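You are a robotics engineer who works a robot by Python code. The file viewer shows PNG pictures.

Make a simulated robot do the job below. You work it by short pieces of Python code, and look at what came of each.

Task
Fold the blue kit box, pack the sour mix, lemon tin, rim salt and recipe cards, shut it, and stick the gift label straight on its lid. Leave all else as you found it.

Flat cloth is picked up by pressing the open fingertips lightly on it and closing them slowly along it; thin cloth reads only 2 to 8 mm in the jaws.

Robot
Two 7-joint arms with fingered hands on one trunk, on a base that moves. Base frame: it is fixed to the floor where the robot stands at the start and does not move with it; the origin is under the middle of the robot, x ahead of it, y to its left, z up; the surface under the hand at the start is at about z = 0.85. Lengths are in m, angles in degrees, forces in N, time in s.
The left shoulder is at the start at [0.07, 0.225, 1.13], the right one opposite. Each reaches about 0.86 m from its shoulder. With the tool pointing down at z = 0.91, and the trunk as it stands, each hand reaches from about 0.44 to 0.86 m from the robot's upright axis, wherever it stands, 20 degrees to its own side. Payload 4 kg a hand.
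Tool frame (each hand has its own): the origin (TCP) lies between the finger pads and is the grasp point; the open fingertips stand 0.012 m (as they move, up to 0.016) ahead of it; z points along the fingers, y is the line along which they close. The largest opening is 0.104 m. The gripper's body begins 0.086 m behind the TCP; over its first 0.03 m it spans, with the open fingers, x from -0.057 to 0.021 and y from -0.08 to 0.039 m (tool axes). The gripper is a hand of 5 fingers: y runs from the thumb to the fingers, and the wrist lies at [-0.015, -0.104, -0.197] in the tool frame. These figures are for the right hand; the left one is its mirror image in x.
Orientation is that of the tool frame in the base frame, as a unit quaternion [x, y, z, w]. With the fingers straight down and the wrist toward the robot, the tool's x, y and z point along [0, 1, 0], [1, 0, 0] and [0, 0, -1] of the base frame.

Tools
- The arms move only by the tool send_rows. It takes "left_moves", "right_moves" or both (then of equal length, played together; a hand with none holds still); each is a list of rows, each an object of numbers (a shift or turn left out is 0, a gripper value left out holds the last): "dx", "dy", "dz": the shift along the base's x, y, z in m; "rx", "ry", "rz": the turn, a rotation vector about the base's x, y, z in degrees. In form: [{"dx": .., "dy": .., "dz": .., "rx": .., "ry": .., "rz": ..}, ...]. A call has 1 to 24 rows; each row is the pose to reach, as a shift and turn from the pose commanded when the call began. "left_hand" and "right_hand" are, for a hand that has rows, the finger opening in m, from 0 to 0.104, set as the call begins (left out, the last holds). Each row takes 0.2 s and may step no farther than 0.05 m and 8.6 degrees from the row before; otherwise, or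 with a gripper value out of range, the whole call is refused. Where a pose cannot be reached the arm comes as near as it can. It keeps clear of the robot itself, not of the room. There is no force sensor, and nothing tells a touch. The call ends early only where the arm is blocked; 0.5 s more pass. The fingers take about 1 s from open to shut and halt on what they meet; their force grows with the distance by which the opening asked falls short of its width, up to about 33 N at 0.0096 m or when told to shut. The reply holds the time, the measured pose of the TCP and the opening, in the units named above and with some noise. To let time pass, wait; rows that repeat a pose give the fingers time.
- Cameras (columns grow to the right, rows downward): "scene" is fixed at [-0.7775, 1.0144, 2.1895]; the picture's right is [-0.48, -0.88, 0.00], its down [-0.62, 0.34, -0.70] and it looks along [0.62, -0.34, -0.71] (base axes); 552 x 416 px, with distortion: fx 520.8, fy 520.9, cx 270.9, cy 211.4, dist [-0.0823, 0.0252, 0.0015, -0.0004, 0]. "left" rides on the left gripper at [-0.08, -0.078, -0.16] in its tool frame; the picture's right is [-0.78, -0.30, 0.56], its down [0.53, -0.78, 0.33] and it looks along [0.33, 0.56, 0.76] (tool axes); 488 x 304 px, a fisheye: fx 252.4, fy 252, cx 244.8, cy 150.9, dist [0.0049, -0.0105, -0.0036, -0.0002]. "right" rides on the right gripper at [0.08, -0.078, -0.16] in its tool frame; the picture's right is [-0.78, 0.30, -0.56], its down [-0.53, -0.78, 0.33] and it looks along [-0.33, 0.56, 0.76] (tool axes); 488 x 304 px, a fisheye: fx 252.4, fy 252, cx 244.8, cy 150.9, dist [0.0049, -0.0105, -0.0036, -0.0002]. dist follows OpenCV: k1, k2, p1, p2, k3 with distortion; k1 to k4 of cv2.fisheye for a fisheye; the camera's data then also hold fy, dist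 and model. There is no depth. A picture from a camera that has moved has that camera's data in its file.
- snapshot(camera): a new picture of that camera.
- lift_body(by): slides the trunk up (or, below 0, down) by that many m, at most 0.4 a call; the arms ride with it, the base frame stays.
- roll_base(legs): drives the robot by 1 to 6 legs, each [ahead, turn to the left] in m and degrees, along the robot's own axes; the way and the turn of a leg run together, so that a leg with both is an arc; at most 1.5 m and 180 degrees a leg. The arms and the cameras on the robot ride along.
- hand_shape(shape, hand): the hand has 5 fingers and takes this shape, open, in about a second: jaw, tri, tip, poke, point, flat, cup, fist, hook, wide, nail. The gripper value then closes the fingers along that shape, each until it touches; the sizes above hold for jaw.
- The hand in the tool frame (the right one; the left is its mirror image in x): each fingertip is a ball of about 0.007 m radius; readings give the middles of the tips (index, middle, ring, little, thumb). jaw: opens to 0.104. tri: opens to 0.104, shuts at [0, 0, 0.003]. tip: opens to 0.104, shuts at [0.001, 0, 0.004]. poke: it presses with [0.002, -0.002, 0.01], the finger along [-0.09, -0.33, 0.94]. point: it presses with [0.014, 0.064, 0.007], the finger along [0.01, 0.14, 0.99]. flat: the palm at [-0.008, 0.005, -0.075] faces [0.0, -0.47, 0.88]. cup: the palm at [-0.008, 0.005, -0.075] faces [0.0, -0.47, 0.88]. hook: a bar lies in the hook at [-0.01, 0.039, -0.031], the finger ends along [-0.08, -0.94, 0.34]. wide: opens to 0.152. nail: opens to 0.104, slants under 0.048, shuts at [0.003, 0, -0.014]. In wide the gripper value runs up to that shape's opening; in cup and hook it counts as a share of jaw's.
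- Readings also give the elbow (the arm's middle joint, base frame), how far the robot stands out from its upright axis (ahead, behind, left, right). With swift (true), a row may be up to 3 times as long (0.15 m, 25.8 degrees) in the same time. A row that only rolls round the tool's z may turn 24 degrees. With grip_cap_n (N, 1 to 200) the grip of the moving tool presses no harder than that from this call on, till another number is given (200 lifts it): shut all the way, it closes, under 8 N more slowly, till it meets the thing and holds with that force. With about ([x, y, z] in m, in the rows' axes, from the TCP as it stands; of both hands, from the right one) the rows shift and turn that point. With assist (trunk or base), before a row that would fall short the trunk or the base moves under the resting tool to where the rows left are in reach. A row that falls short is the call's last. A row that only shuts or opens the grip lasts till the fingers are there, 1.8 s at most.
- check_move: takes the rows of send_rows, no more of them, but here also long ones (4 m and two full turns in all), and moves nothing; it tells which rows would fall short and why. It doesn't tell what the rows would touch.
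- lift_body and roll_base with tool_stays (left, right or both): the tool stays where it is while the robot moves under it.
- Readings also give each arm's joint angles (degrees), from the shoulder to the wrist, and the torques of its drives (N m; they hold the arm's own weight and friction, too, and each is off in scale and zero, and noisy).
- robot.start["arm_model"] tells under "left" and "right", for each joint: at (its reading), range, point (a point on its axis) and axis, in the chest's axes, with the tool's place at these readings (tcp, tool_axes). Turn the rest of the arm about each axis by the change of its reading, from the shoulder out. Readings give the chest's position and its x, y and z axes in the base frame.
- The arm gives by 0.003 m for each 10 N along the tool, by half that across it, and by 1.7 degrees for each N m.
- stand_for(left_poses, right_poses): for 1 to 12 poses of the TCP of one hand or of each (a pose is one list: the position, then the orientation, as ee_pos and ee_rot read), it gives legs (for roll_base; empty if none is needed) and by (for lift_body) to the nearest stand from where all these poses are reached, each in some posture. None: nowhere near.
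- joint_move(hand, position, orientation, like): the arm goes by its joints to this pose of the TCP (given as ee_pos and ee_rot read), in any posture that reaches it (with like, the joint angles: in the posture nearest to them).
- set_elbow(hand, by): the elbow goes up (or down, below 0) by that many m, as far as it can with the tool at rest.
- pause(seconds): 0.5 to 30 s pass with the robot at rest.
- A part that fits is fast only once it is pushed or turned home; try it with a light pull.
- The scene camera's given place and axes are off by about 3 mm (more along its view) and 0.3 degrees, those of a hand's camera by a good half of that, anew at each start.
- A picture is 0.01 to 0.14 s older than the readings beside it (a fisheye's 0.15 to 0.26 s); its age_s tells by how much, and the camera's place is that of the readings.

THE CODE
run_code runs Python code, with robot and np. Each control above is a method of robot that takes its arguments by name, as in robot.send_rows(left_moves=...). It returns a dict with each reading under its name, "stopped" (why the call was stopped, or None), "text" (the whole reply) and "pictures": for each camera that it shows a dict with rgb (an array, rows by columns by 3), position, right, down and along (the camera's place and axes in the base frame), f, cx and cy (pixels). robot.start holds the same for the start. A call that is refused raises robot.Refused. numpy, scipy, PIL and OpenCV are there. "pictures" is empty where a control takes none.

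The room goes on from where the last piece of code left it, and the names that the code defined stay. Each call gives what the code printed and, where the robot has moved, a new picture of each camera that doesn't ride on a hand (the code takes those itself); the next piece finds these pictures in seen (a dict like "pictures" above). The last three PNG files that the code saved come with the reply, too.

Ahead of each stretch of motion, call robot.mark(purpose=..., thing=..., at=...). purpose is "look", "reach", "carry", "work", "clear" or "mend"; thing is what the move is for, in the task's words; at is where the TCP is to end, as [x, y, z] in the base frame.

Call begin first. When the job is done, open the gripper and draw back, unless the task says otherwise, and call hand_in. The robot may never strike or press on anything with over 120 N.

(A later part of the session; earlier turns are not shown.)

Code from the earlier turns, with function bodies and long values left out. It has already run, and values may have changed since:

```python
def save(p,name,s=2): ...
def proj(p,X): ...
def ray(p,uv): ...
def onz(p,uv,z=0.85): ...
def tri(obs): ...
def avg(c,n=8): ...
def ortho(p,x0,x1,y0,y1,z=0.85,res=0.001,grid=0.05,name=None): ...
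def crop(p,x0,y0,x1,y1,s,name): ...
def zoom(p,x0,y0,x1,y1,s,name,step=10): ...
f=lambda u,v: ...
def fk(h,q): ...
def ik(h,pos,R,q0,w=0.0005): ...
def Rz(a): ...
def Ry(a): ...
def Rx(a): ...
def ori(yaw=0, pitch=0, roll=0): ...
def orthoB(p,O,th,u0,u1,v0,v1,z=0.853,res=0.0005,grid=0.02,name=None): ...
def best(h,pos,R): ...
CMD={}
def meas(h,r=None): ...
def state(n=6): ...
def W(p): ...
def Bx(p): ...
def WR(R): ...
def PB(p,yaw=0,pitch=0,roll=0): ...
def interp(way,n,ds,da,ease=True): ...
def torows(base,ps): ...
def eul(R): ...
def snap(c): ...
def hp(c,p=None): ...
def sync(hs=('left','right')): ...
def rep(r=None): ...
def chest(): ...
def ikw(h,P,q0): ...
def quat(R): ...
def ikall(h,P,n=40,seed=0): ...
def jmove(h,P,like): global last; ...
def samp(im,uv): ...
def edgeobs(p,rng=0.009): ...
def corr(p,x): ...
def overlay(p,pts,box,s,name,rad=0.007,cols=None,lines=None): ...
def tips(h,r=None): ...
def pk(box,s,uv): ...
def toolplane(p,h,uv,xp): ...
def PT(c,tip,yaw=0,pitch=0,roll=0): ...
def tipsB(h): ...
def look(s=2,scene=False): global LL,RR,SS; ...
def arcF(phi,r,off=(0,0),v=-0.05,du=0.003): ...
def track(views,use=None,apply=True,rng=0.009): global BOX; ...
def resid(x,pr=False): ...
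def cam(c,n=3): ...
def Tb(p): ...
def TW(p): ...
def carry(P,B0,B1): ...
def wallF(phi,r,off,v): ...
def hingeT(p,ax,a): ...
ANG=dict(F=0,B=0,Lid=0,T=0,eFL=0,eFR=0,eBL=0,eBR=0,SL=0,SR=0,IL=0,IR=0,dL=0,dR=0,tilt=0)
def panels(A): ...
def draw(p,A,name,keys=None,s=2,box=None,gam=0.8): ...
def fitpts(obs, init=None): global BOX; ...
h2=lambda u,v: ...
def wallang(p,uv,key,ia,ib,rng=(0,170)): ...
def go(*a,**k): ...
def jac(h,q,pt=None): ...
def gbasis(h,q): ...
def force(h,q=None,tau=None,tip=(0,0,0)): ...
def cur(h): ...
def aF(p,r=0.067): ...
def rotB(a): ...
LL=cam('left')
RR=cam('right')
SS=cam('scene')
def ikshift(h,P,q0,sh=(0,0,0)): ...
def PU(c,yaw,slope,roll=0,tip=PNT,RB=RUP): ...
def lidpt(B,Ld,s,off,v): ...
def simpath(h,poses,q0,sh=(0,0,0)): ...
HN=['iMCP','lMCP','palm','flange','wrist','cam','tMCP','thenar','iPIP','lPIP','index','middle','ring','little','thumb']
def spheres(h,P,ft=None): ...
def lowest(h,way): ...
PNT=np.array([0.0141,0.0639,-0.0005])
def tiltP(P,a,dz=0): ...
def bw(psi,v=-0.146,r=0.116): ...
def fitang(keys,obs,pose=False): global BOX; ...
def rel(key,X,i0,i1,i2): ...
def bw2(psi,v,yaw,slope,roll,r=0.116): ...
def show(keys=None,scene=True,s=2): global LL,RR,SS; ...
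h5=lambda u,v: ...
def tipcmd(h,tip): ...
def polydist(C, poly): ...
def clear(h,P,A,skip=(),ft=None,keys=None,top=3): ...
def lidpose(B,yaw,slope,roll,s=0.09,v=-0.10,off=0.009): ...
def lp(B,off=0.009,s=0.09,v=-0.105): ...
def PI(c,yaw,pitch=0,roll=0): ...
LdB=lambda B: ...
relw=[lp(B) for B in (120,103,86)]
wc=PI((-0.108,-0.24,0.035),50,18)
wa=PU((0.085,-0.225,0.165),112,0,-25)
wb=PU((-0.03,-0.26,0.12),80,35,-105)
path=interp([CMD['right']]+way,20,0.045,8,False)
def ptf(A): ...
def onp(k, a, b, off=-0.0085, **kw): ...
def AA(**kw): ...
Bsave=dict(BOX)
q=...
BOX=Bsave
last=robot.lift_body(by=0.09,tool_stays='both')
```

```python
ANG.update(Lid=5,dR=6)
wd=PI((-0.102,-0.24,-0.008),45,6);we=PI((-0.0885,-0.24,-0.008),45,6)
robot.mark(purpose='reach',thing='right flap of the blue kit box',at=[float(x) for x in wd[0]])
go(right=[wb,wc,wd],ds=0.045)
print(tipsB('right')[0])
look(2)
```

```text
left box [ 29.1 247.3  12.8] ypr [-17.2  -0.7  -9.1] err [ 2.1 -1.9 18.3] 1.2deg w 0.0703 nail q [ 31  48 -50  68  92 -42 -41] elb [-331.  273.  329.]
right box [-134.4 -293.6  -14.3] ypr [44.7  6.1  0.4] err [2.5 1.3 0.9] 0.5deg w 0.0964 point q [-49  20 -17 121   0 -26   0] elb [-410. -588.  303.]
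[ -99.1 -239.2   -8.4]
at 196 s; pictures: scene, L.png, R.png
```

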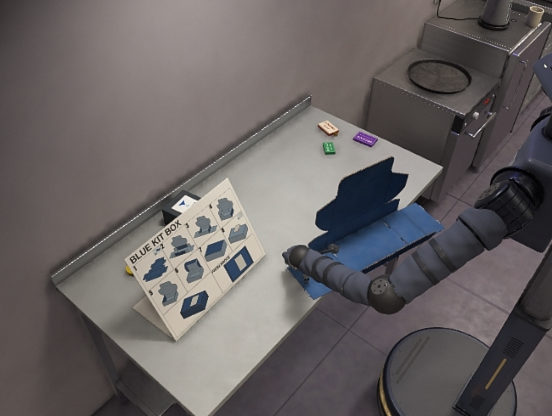

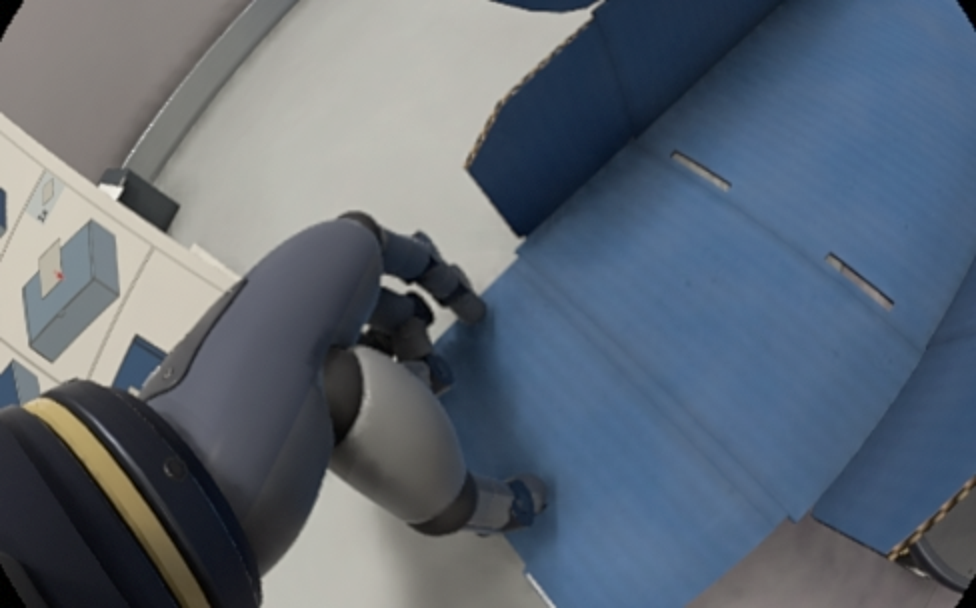

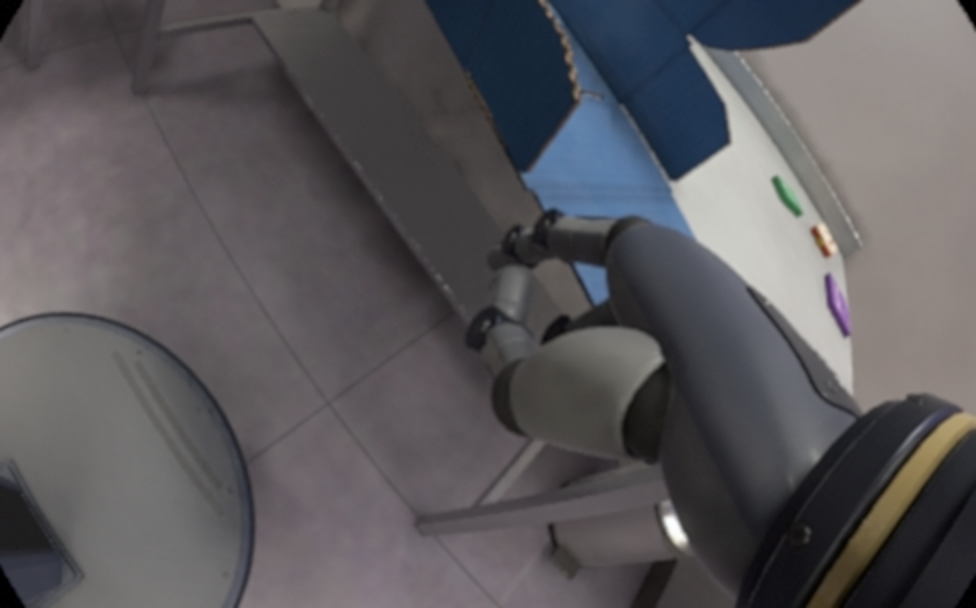

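```python
B0=dict(BOX);pw=W((0.030,0.249,0))
PL=(CMD['left'][0]+[0,0,0.0145],CMD['left'][1])
we=PI((-0.0895,-0.24,-0.008),45,6)
Ls=[carry(PL,B0,rotB(a)) for a in (3,6,9)];Rs=[carry(we,B0,rotB(a)) for a in (3,6,9)]
robot.mark(purpose='work',thing='blue kit box: back onto the table',at=[float(x) for x in Rs[-1][0]])
go(left=PL,right=we,quiet=True);print(force('left'))
go(left=Ls,right=Rs,ds=0.02,quiet=True)
BOX=rotB(9);rep();print(force('left'))
show()
```

```text
[-0.6 -1.6 -9.9]
left box [ 27.5 246.7  13.9] ypr [-17.4  -0.5  -9.7] err [ 0.5 -2.5  5. ] 1.0deg w 0.0709 nail q [ 28  50 -51  74  85 -36 -24] elb [-341.  337.  333.]
right box [-122.7 -294.1  -14.8] ypr [44.8  6.1 -0. ] err [1.7 0.8 0.4] 0.3deg w 0.0 point q [-31  40 -22 116  20 -28   0] elb [-408. -590.  292.]
[ 0.7 -0.4 -9.4]
at 200 s; pictures: scene, L.png, R.png, S.png
```

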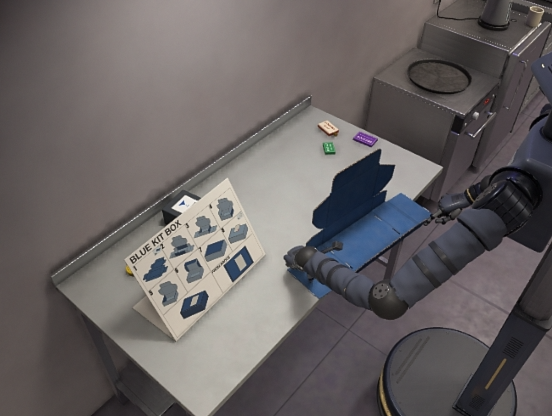

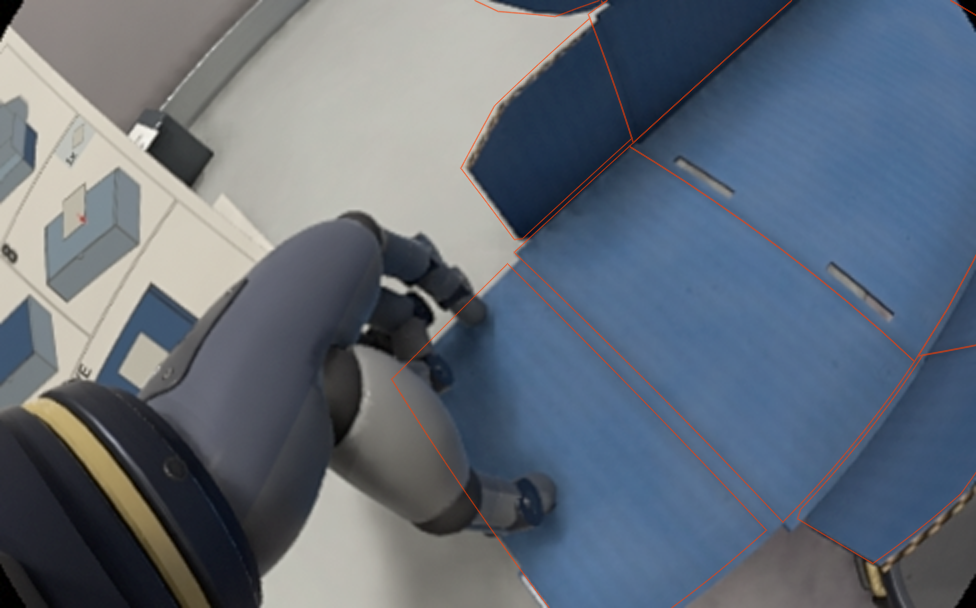

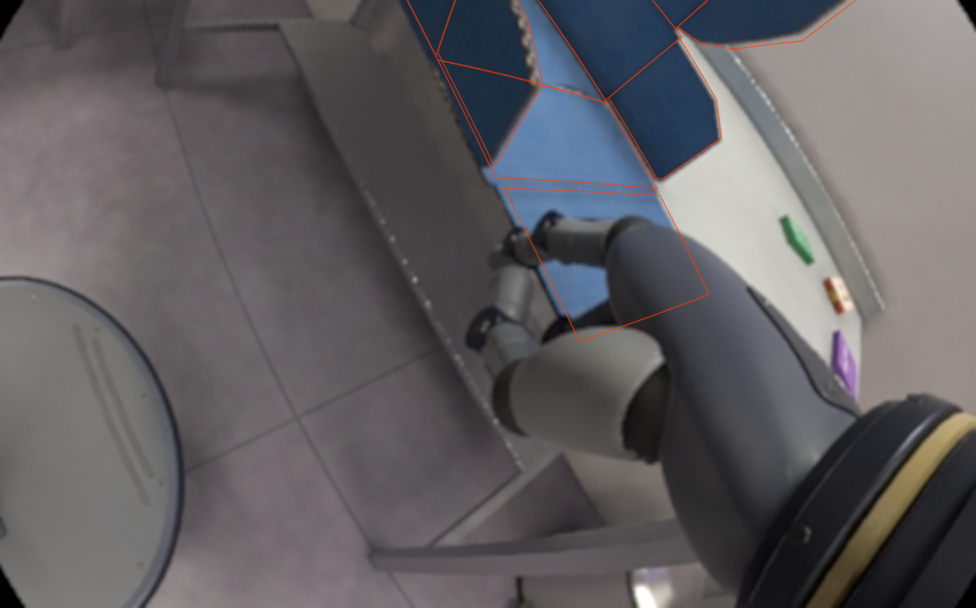

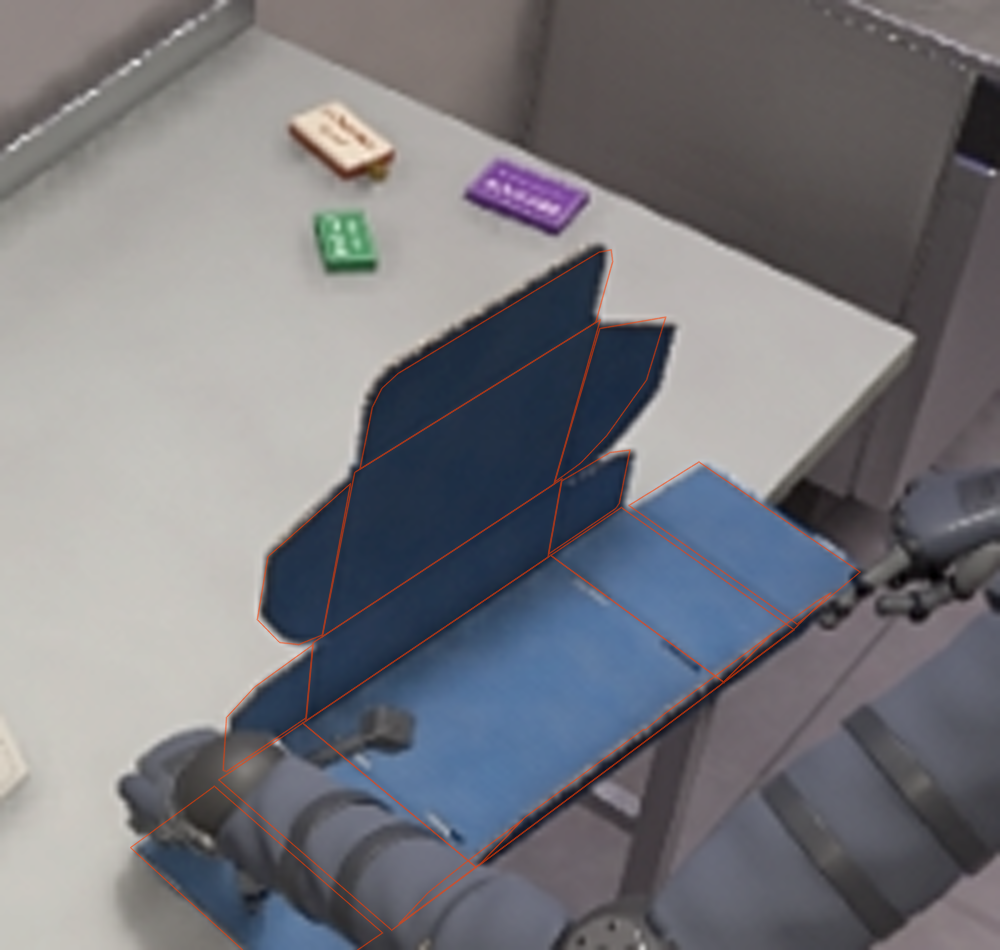

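```python
fitpts([(LL,h2(677,159),(0.058,0.119)),(LL,h2(733,194),(0.025,0.119)),(LL,h2(830,265),(-0.025,0.119)),(LL,h2(892,319),(-0.058,0.119)),(LL,h2(790,529),(-0.0812,0.203)),(RR,h2(482,171),(-0.0812,-0.203)),(RR,h2(658,188),(0.0812,-0.203))])
lw1=PB((0.012,0.235,0.034),-22,2,-6);lw2=PB((0.010,0.13,0.04),-25,4,0);lw3=PB((0.012,0.052,0.03),-25,5,0);lw4=PB((0.012,0.05,-0.001),-25,5,0)
for P in interp([CMD['left'],lw1,lw2,lw3,lw4],10,0.045,8,False): print(clear('left',P,ANG,keys=['F','B','Lid','eFL','eBL','dL'],top=2))
simpath('left',[lw1,lw2,lw3,lw4],last['left_joint angles'])
print(Tb(W((-0.02,0.063,0))))
```

```text
fit [0.0266 0.1027 0.    ] 11.192906590604865 [-1.2 -0.1 -1.5  0.5  1.2  0.9  1.9  0.3  0.1 -0.1  3.3 -1.4 -3.7 -0.1]
[(14, 'iPIP', 'eBL'), (27, 'index', 'eBL')]
[(15, 'iPIP', 'eBL'), (24, 'index', 'eBL')]
[(12, 'iPIP', 'eBL'), (24, 'index', 'eBL')]
[(13, 'iPIP', 'eBL'), (15, 'iPIP', 'dL')]
[(14, 'iPIP', 'dL'), (15, 'iPIP', 'B')]
[(15, 'iPIP', 'Lid'), (16, 'iPIP', 'B')]
[(15, 'iPIP', 'B'), (15, 'iPIP', 'Lid')]
[(14, 'iPIP', 'B'), (15, 'iPIP', 'Lid')]
[(14, 'iPIP', 'B'), (16, 'iPIP', 'Lid')]
[(14, 'iPIP', 'B'), (16, 'lPIP', 'B')]
[ 12. 235.  34.] [ 25.  56. -52.  84.  80. -32. -22.] 0.0 0.0 elb [-363.  352.  348.]
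[ 10. 130.  40.] [ 18.  47. -46.  99.  44. -38.   3.] 0.0 0.0 elb [-365.  318.  302.]
[12. 52. 30.] [ 15.  36. -46. 100.  29. -43.  11.] 0.0 0.0 elb [-358.  270.  259.]
[12. 50. -1.] [ 14.  34. -47.  95.  28. -39.   9.] 0.0 0.0 elb [-359.  259.  252.]
[0.0175 0.1682 0.    ]
at 200 s; pictures: none, as the robot has not moved
```

```python
r1=PI((-0.125,-0.22,0.0),40,14);r2=PI((-0.135,-0.16,0.035),33,24);r3=PI(onp('F',-0.0812-0.062,-0.112,-0.022),30,28)
for P in interp([CMD['right'],r1,r2,r3],8,0.045,8,False): print(clear('right',P,ANG,keys=['F','eFR','SR','IR'],top=2))
simpath('right',[r1,r2,r3],last['right_joint angles'])
robot.mark(purpose='reach',thing='base of the blue kit box (hold it down) and its front wall',at=[float(x) for x in lw3[0]])
go(left=(CMD['left'][0]+[0,0,0.016],CMD['left'][1]),quiet=True)
go(left=[lw1,lw2,lw3],right=[r1,r2,r3],lw=0.05,ds=0.04,quiet=True)
go(left=lw4,ds=0.015)
print(force('left'),tipsB('left')[[0,4]])
show()
```

```text
[(14, 'index', 'IR'), (26, 'index', 'SR')]
[(30, 'index', 'IR'), (33, 'index', 'SR')]
[(33, 'index', 'eFR'), (36, 'iPIP', 'eFR')]
[(30, 'iPIP', 'eFR'), (31, 'index', 'eFR')]
[(30, 'index', 'eFR'), (32, 'iPIP', 'eFR')]
[(27, 'index', 'eFR'), (32, 'iPIP', 'eFR')]
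[(20, 'index', 'eFR'), (21, 'index', 'F')]
[(13, 'index', 'F'), (15, 'index', 'eFR')]
[-163. -271.  -16.] [-43.  28. -17. 116.  11. -15.  -3.] 0.0 0.0 elb [-482. -549.  293.]
[-176. -204.    9.] [-49.  10. -17. 115.   2.  -5. -10.] 0.0 0.0 elb [-546. -461.  292.]
[-165. -152.   21.] [-48.  -1. -19. 112.  -2.  -2. -14.] 0.0 0.0 elb [-557. -398.  286.]
left box [10.3 47.1 -0.1] ypr [-25.    4.7   0. ] err [-1.7 -2.9  0.9] 0.3deg w 0.0495 nail q [ 17  36 -51  96  27 -38  14] elb [-348.  270.  262.]
right box [-163.1 -151.2   23.2] ypr [29.9 28.2  0.2] err [1.6 1.1 1.9] 0.3deg w 0.0 point q [-48   0 -19 112  -6  -2 -10] elb [-554. -400.  285.]
[ 1.8 -1.1 -5. ] [[ 37.6  33.6  15.2]
 [-20.9  61.1  10.8]]
at 204 s; pictures: scene, L.png, R.png, S.png
```

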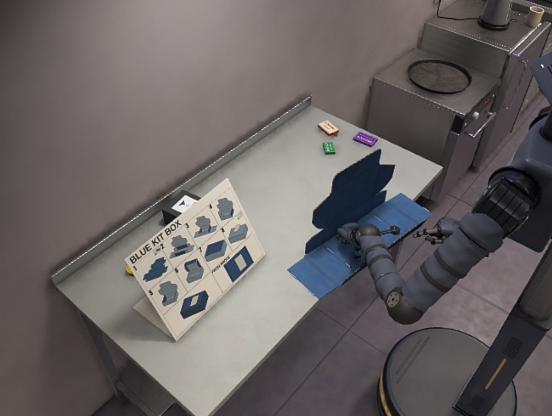

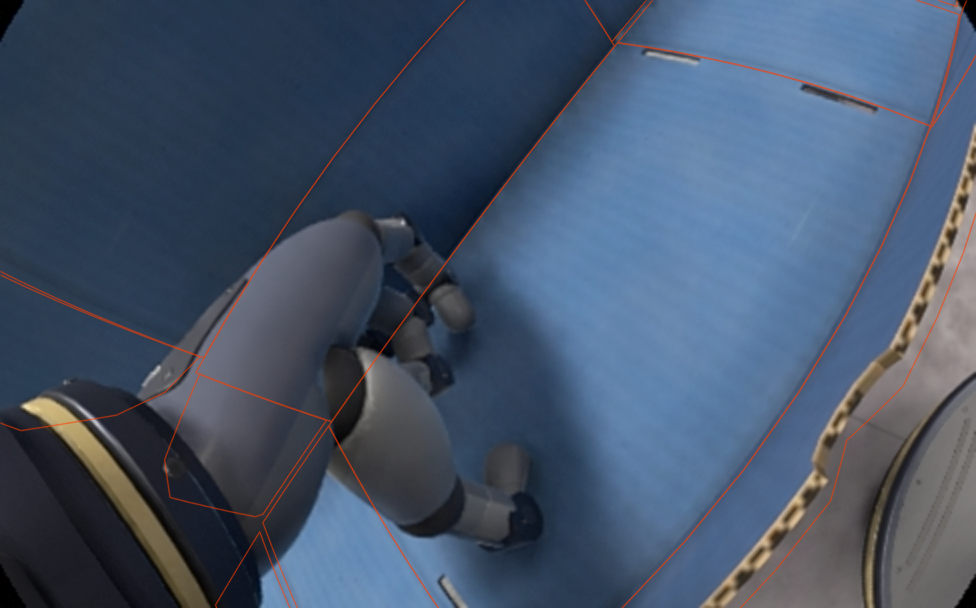

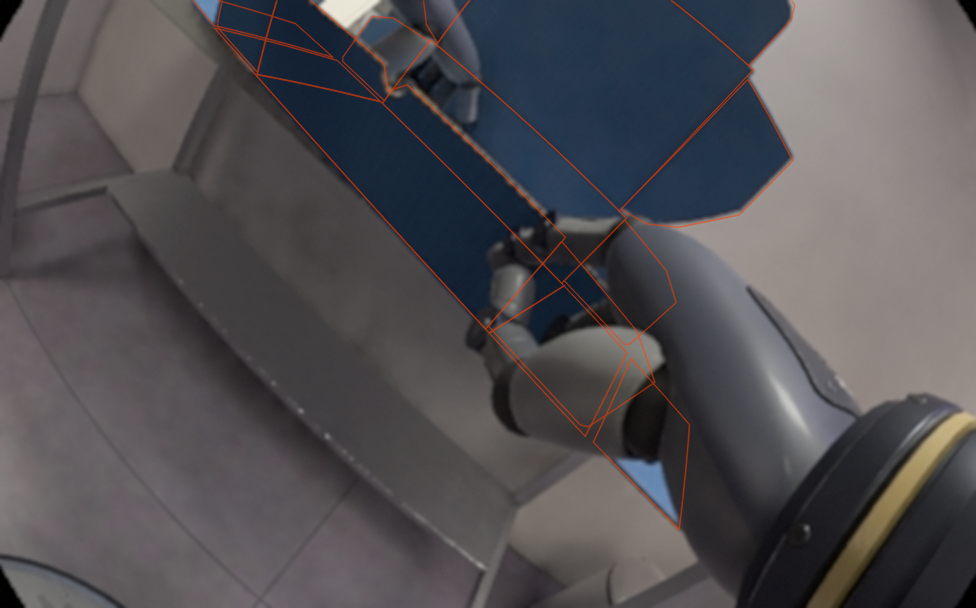

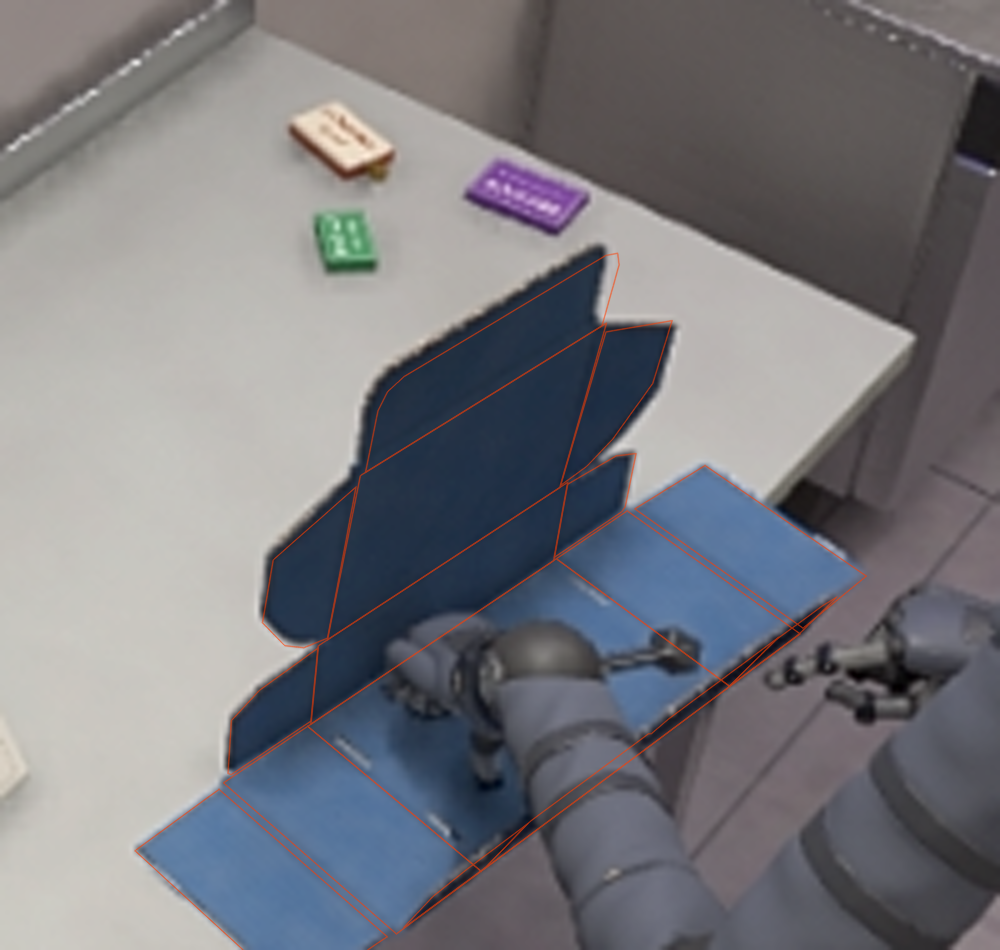

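```python
lw5=PB((0.008,0.05,0.0),-25,1,0)
robot.mark(purpose='work',thing='base of the blue kit box (hold it down)',at=[float(x) for x in lw5[0]])
go(left=lw5,lw=0.07,hold=1)
print(force('left'),tipsB('left')[[0,4]])
show(scene=False)
```

```text
left box [11.5 46.  14.1] ypr [-25.2   0.9   0.3] err [ 3.5 -4.  14.1] 0.4deg w 0.0701 nail q [ 20  35 -52  97  29 -46  14] elb [-336.  270.  262.]
right box [-165.5 -153.    23.5] ypr [29.7 28.3  0.3] err [-0.8 -0.7  2.2] 0.5deg w 0.0 point q [-48   0 -19 112  -6  -2 -10] elb [-554. -400.  285.]
[  2.   -1.3 -27.9] [[ 49.6  28.3  12.2]
 [-16.2  60.3  12.5]]
at 205 s; pictures: scene, L.png, R.png
```

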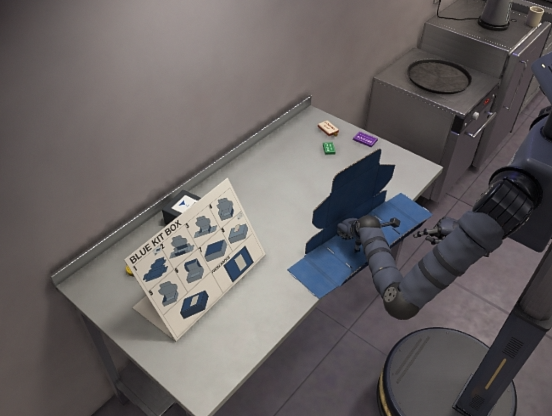

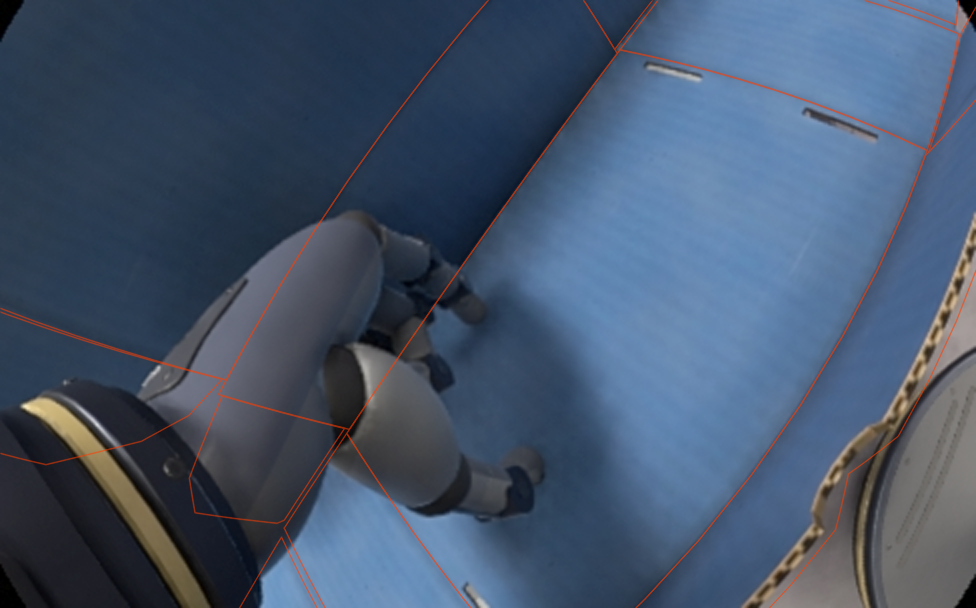

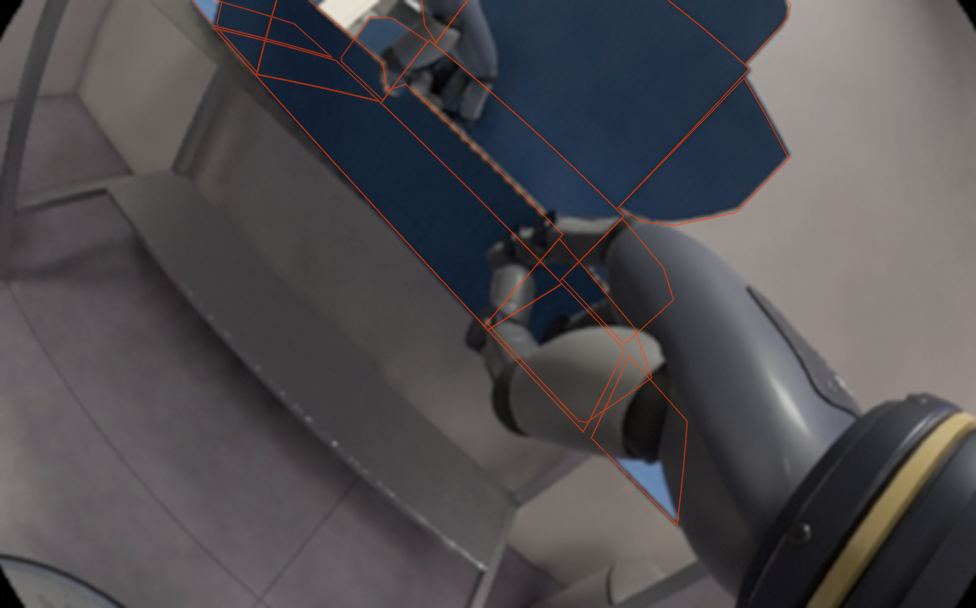

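```python
r4=PI(onp('F',-0.0812-0.062,-0.112,-0.0085,F=80),30,28);r5=PI(onp('F',-0.0812-0.062,-0.112,-0.0080,F=90),30,26)
r6=PI(onp('F',-0.0812-0.05,-0.135,-0.02,F=90),36,25)
def fe(e,off=-0.0085,h=0.026,r=0.060,F=89):
    return PI(onp('eFR',-0.0812-h,-0.1223-r,off,eFR=e,F=F),np.interp(e,[0,60,90,132],[45,62,72,78]),np.interp(e,[0,60,132],[24,18,12]))
r7=fe(0,-0.016)
robot.mark(purpose='work',thing='front wall of the blue kit box',at=[float(x) for x in r5[0]])
go(right=[r4,r5],ds=0.02,quiet=True);print(tipsB('right')[0])
robot.mark(purpose='reach',thing='front right ear of the blue kit box',at=[float(x) for x in r7[0]])
go(right=[r6,r7],ds=0.03)
ANG['F']=89
show(scene=False)
```

```text
[ -88.8 -111.9   65.5]
left box [11.6 43.7 11.2] ypr [-24.7   2.   -0. ] err [ 3.6 -6.3 11.2] 1.0deg w 0.0657 nail q [ 19  36 -52  97  28 -44  14] elb [-339.  271.  264.]
right box [-128.1 -234.     2.1] ypr [44.8 24.3  0.1] err [ 0.7 -0.6  1.8] 0.3deg w 0.096 point q [-35  32 -24 112  11  -6  -1] elb [-438. -561.  279.]
at 208 s; pictures: scene, L.png, R.png
```

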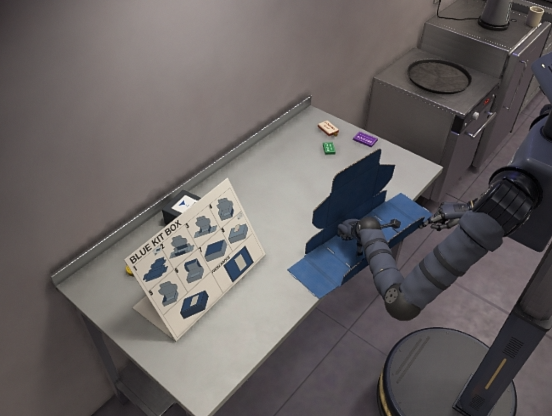

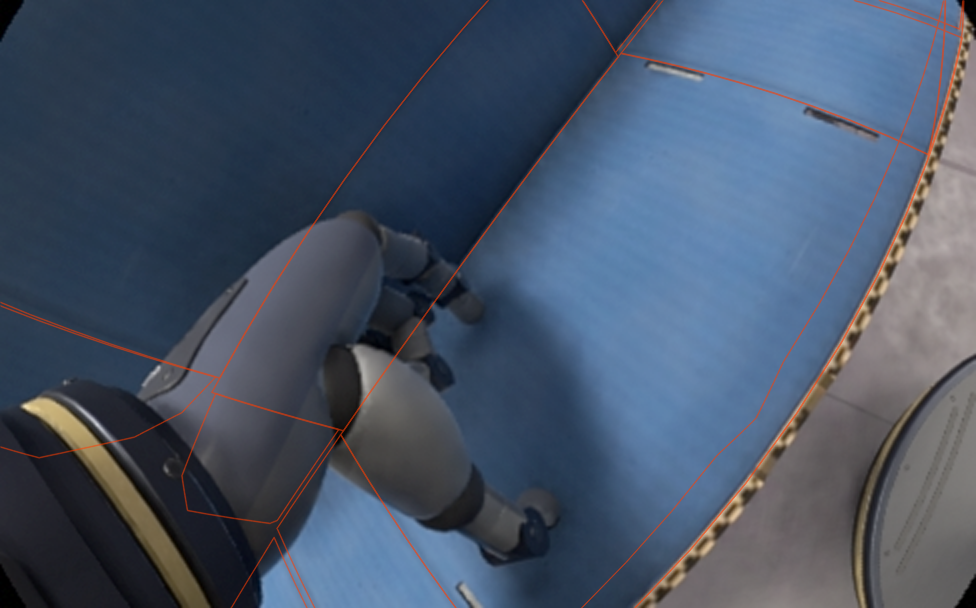

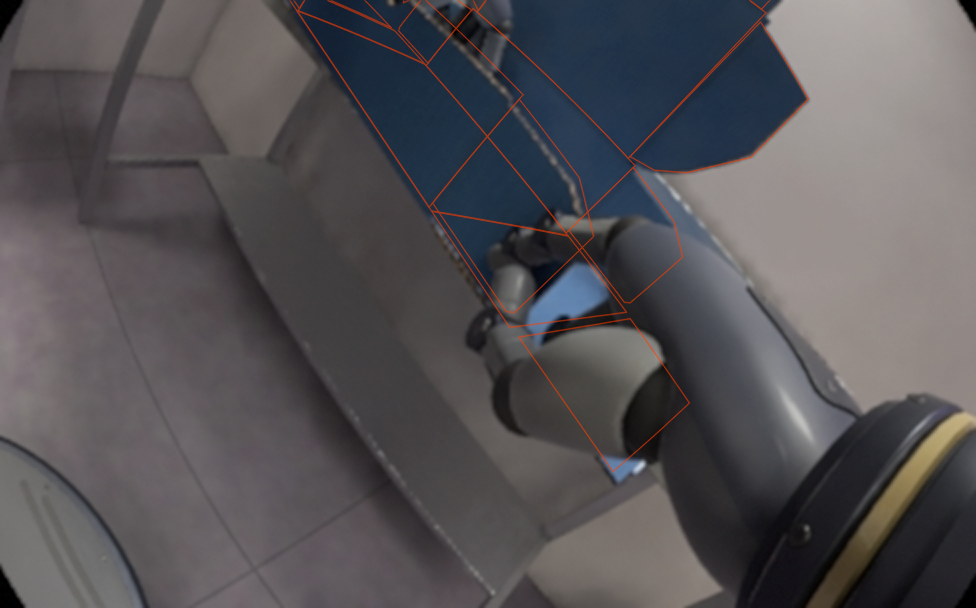

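```python
print(force('left'),tipsB('left')[[0,4]])
fitang(['F'],[(LL,h2(885,275),'F',(5,6)),(LL,h2(700,542),'F',(2,3)),(LL,h2(945,115),'F',(5,6))])
fitang(['F'],[(RR,h2(470,53),'F',(5,6)),(RR,h2(540,142),'eFR',(4,5))])
show(scene=False)
```

```text
[  3.4   0.6 -25.1] [[ 51.1  27.   10.6]
 [-32.9  64.3  11.1]]
{'F': 83.0} [] res [ 1.3 -0.9 -0.4]
{'F': 78.7} [] res [0.2 0.2]
at 208 s; pictures: L.png, R.png
```

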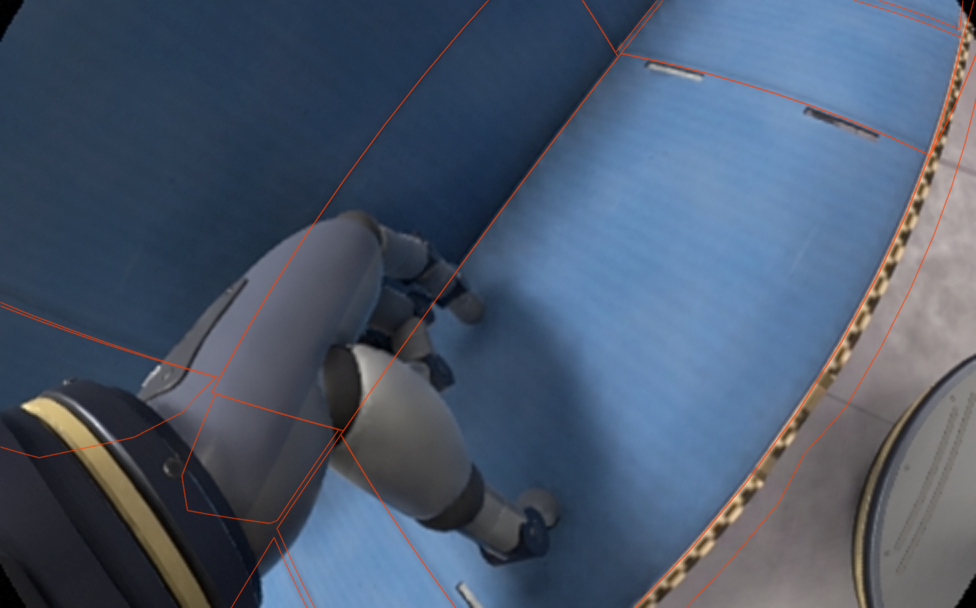

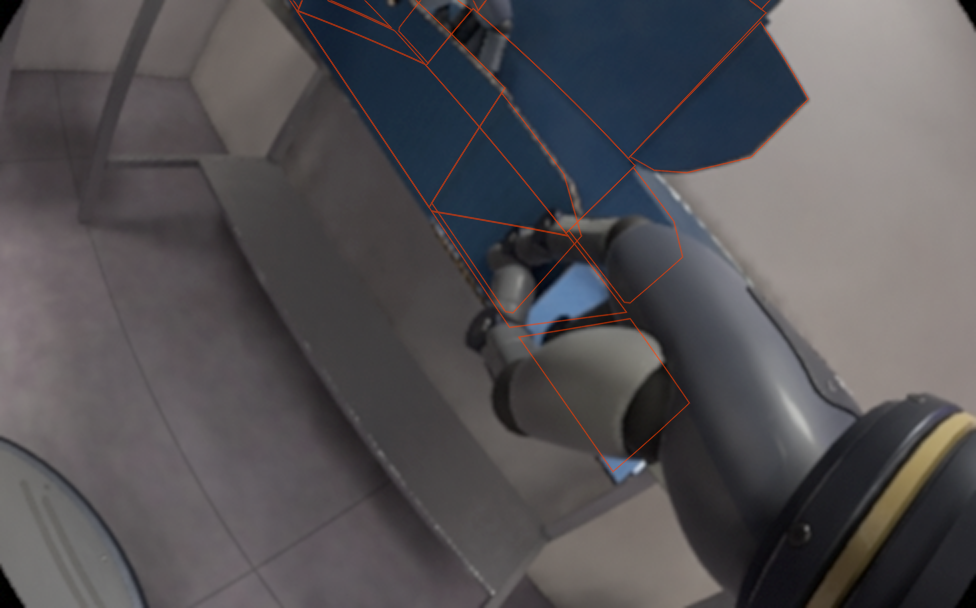

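```python
ANG['F']=82
best=[]
for yaw in (-55,-65,-75,-85):
    for roll in (0,5,10):
        for u in (0.008,0.014,0.02,0.026):
            P=PB((u,0.045,0.013),yaw,1,roll)
            c=clear('left',P,AA(F=135),keys=['F','B','Lid','eFL','eBL','dL'],top=2);best.append((c[0][0],yaw,roll,u,c))
best.sort(reverse=True)
for b in best[:8]: print(b)
print(ori(-65,0,10)[:,2])
```

```text
(13, -85, 10, 0.014, [(13, 'tMCP', 'F'), (18, 'lPIP', 'B')])
(13, -85, 5, 0.014, [(13, 'lMCP', 'Lid'), (14, 'lPIP', 'B')])
(12, -85, 10, 0.02, [(12, 'lPIP', 'B'), (14, 'lMCP', 'Lid')])
(12, -85, 5, 0.008, [(12, 'tMCP', 'F'), (18, 'iPIP', 'F')])
(10, -75, 5, 0.014, [(10, 'lPIP', 'B'), (10, 'tMCP', 'F')])
(9, -75, 10, 0.02, [(9, 'lPIP', 'B'), (10, 'lPIP', 'Lid')])
(9, -75, 0, 0.008, [(9, 'tMCP', 'F'), (10, 'lMCP', 'Lid')])
(7, -85, 10, 0.008, [(7, 'tMCP', 'F'), (15, 'iPIP', 'F')])
[ 0.1574  0.0734 -0.9848]
at 208 s; pictures: none, as the robot has not moved
```

```python
la=PB((0.010,0.048,0.026),-28,1,0);lb=PB((0.014,0.042,0.026),-80,1,6);lc=PB((0.014,0.042,0.002),-80,1,6)
def fw(F,off=-0.0085,v=-0.028,r=0.064): return PI(onp('F',-0.0812-r,v,off,F=F),42,np.interp(F,[82,135],[26,18]))
ra=PI((-0.118,-0.11,0.05),42,25);rb=fw(82,-0.016)
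simpath('left',[la,lb,lc],last['left_joint angles']);simpath('right',[ra,rb,fw(110),fw(135)],last['right_joint angles'])
for P in interp([CMD['left'],la,lb],6,0.045,8,False): print(clear('left',P,ANG,keys=['F','B','Lid','eFL','eBL','dL'],top=2))
for F in (82,100,118,135):
    Cl,rl=spheres('left',lc);Cr,rr=spheres('right',fw(F));D=np.linalg.norm(Cl[:,None]-Cr[None],axis=2)-rl[:,None]-rr[None]
    i,j=np.unravel_index(D.argmin(),D.shape);print(F,clear('right',fw(F),AA(F=F),('index',),top=2),round(D.min(),3),HN[i],HN[j])
robot.mark(purpose='mend',thing='front wall of the blue kit box (sprang back)',at=[float(x) for x in rb[0]])
go(left=la,quiet=True)
go(left=lb,right=[ra,rb],quiet=True)
go(left=lc,ds=0.015)
print(force('left'),tipsB('left')[[0,4]])
show()
```

```text
[10. 48. 26.] [ 21.  38. -53.  99.  33. -46.  11.] 0.0 0.0 elb [-337.  280.  274.]
[14. 42. 26.] [ 29.  33. -50.  84.  76. -58. -68.] 0.0 0.0 elb [-292.  264.  278.]
[14. 42.  2.] [ 28.  31. -51.  79.  76. -56. -72.] 0.0 0.0 elb [-292.  254.  270.]
[-151. -159.   23.] [-39.  15. -25. 116.   1. -13.  -6.] 0.0 0.0 elb [-497. -480.  259.]
[-139.  -77.   34.] [-34.   2. -29. 111.  -6. -17. -10.] 0.0 0.0 elb [-494. -402.  236.]
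[-102.  -78.   40.] [-27.   2. -28. 112.  -3. -29. -10.] 0.0 0.0 elb [-458. -396.  218.]
[-78. -79.  32.] [-22.   1. -27. 110.  -1. -35. -10.] 0.0 0.0 elb [-433. -386.  207.]
[(12, 'lPIP', 'B'), (12, 'lPIP', 'Lid')]
[(9, 'lPIP', 'B'), (9, 'lPIP', 'Lid')]
[(8, 'lPIP', 'B'), (8, 'lPIP', 'Lid')]
[(8, 'lPIP', 'B'), (8, 'lPIP', 'Lid')]
[(9, 'lPIP', 'Lid'), (10, 'lMCP', 'Lid')]
[(12, 'lMCP', 'Lid'), (12, 'lPIP', 'Lid')]
82 [(3, 'lPIP', 'F'), (12, 'lPIP', 'eFR')] 0.089 iMCP index
100 [(10, 'lPIP', 'F'), (17, 'lPIP', 'eFR')] 0.07 iMCP index
118 [(16, 'lPIP', 'F'), (23, 'lPIP', 'eFR')] 0.054 iMCP index
135 [(23, 'lPIP', 'F'), (28, 'iPIP', 'F')] 0.041 iPIP index
left box [12.4 39.8 14. ] ypr [-79.9  -0.1   6.4] err [-1.6 -2.2 12. ] 1.1deg w 0.0704 nail q [ 39  37 -69  82  84 -46 -66] elb [-264.  289.  311.]
right box [-139.5  -77.6   36.7] ypr [41.7 26.3  0.2] err [-0.5 -0.9  3. ] 0.5deg w 0.096 point q [-35   2 -29 112  -5 -17 -10] elb [-494. -402.  240.]
[  5.5  -2.4 -25.7] [[20.3 -1.2 12.2]
 [ 5.1 83.5 12.6]]
at 212 s; pictures: scene, L.png, R.png, S.png
```

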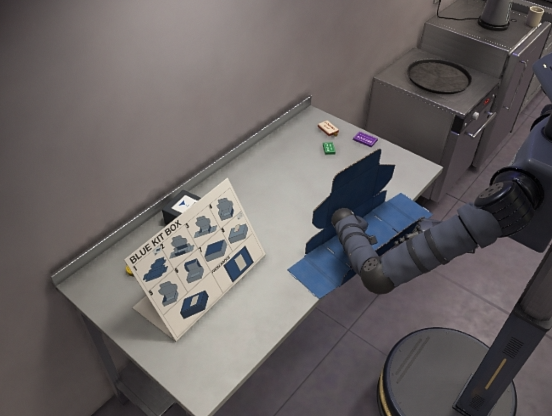

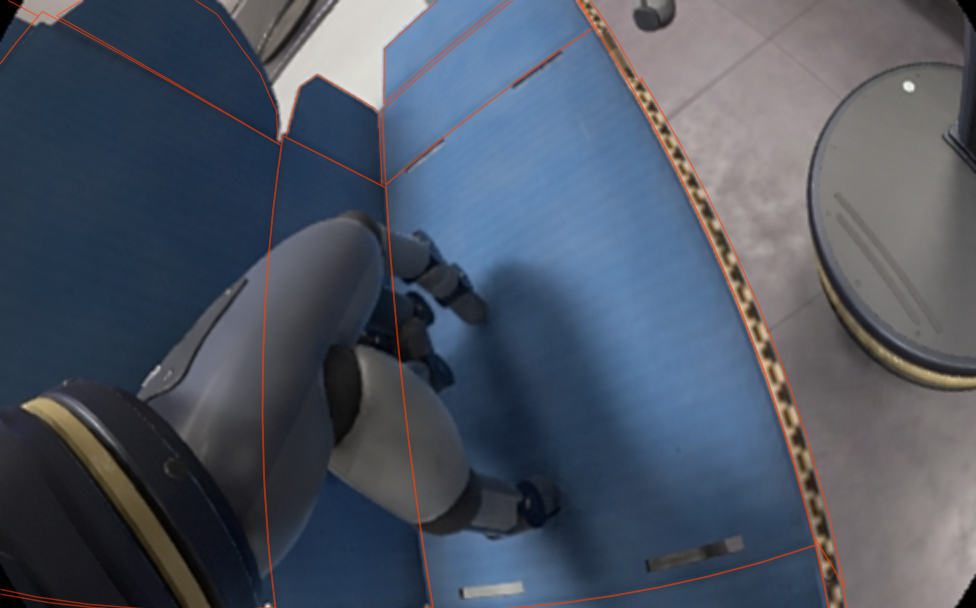

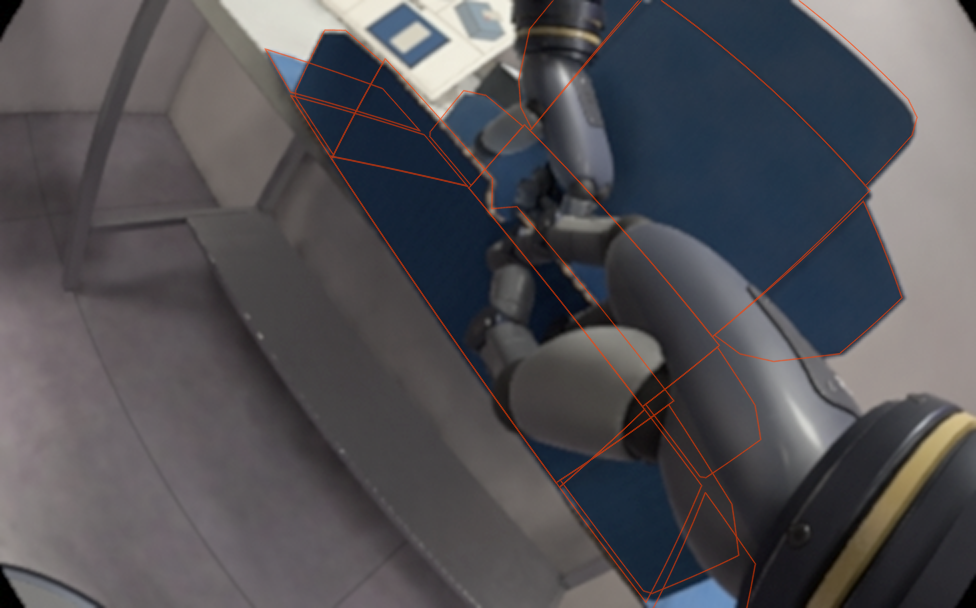

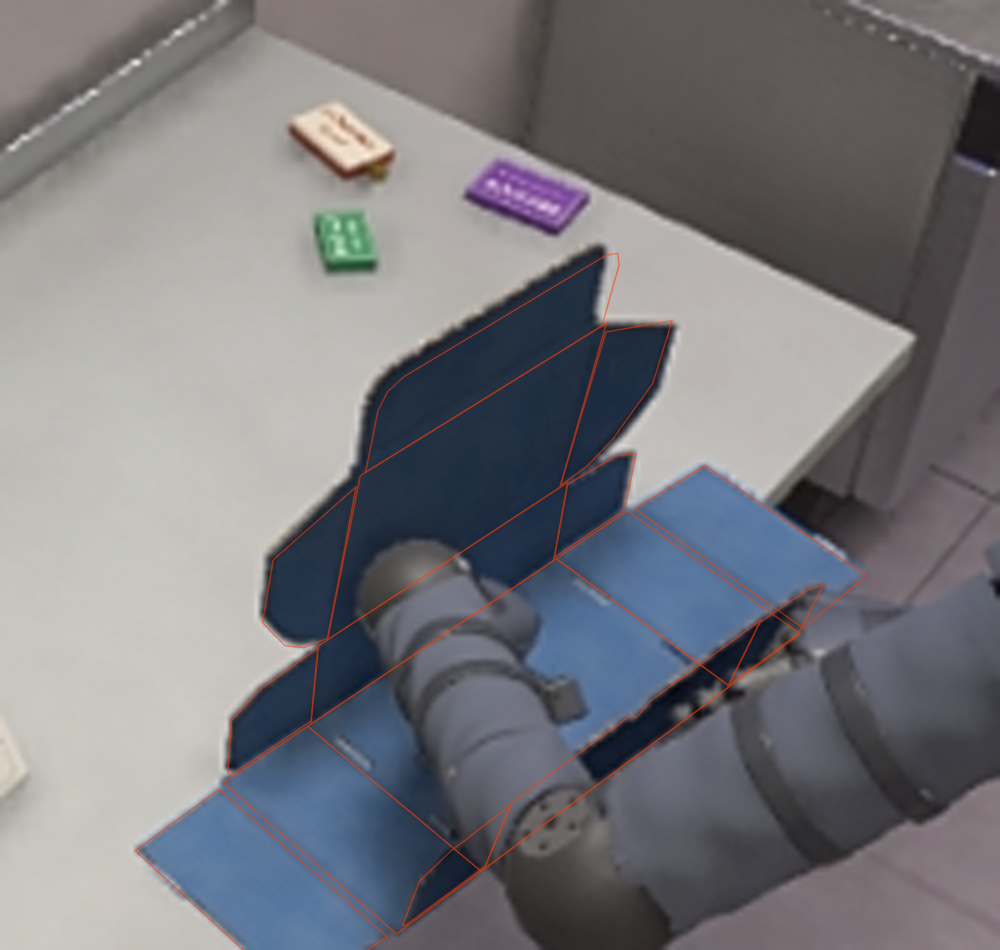

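```python
robot.mark(purpose='work',thing='front wall of the blue kit box',at=[float(x) for x in fw(136)[0]])
go(right=[fw(F) for F in (88,100,112,124,136)],ds=0.025)
print(force('left'),force('right',tip=PNT),tipsB('right')[0])
ANG['F']=135
show(scene=False)
```

```text
left box [13.3 41.4 13.4] ypr [-79.6   0.2   6.6] err [-0.7 -0.6 11.4] 1.1deg w 0.0705 nail q [ 39  37 -69  82  84 -46 -66] elb [-265.  288.  312.]
right box [-78.7 -77.2  34.7] ypr [42.  18.6  0.2] err [-2.   1.9  3.4] 0.7deg w 0.096 point q [-21   4 -30 110  -3 -35  -4] elb [-424. -399.  207.]
[  4.3  -5.  -24.1] [ 7.5  1.5 -2.8] [-45.9 -27.2  54.5]
at 214 s; pictures: scene, L.png, R.png
```

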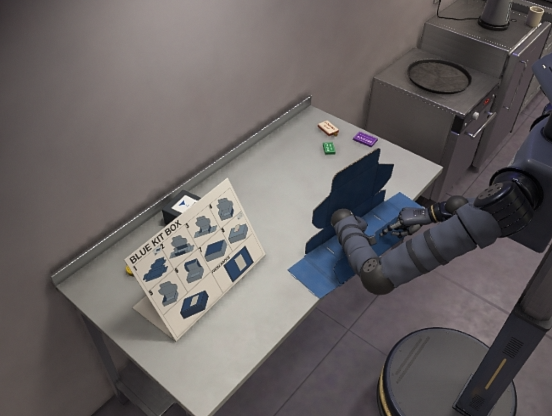

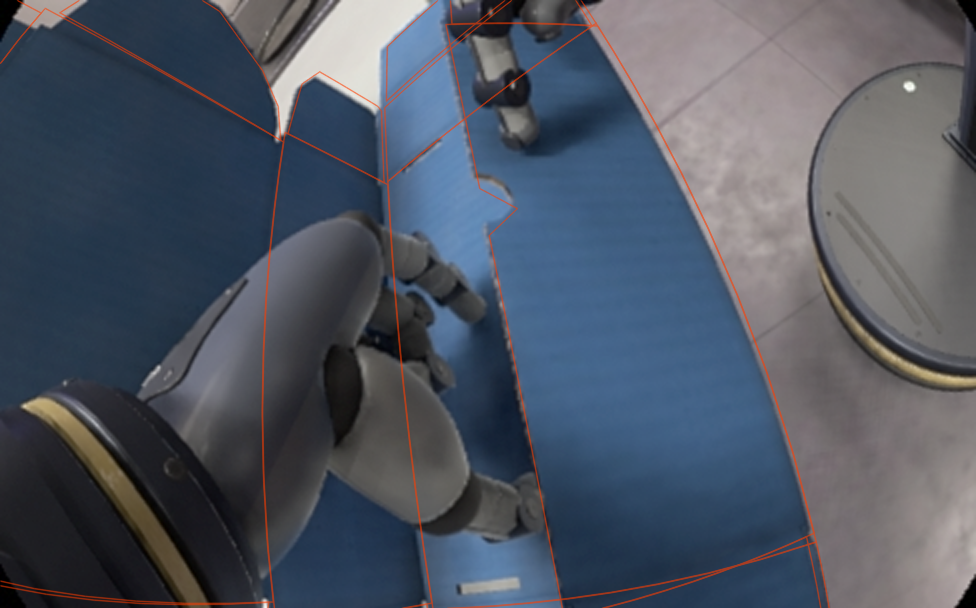

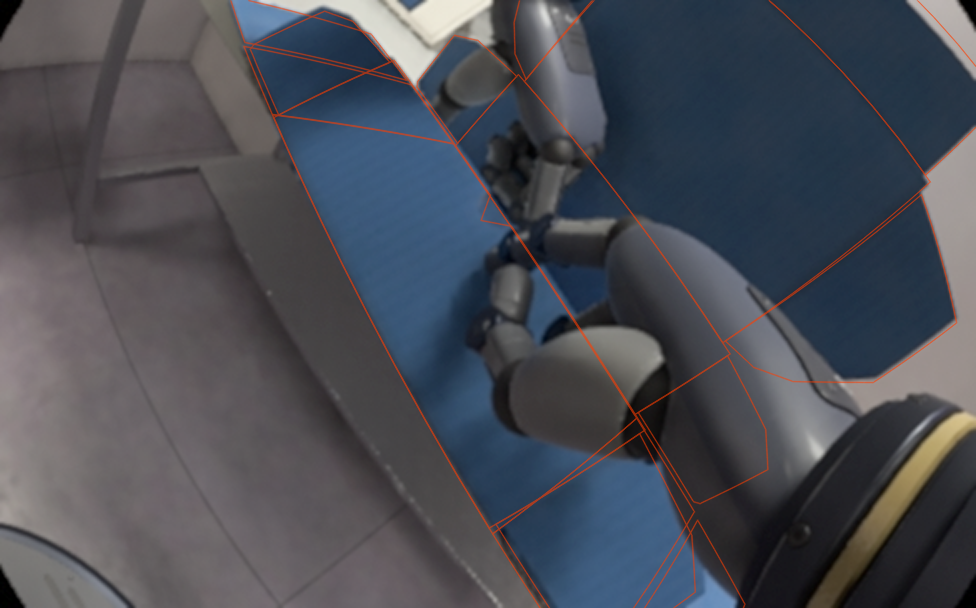

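```python
rr1=PI((-0.104,-0.11,0.05),44,25);r7=fe(0,-0.016)
robot.mark(purpose='reach',thing='front right ear of the blue kit box',at=[float(x) for x in r7[0]])
go(right=[fw(118),fw(100),fw(84,-0.011,-0.045),rr1,r7],ds=0.035)
ANG['F']=91
show(scene=False)
```

```text
left box [13.7 38.5 13.1] ypr [-79.7  -0.1   6.4] err [-0.3 -3.5 11.1] 1.2deg w 0.0705 nail q [ 39  37 -69  82  84 -46 -65] elb [-262.  291.  314.]
right box [-128.1 -232.3    1.6] ypr [44.9 24.3  0.3] err [0.7 1.1 1.4] 0.5deg w 0.096 point q [-34  33 -25 112   3  -6   8] elb [-434. -564.  277.]
at 217 s; pictures: scene, L.png, R.png
```

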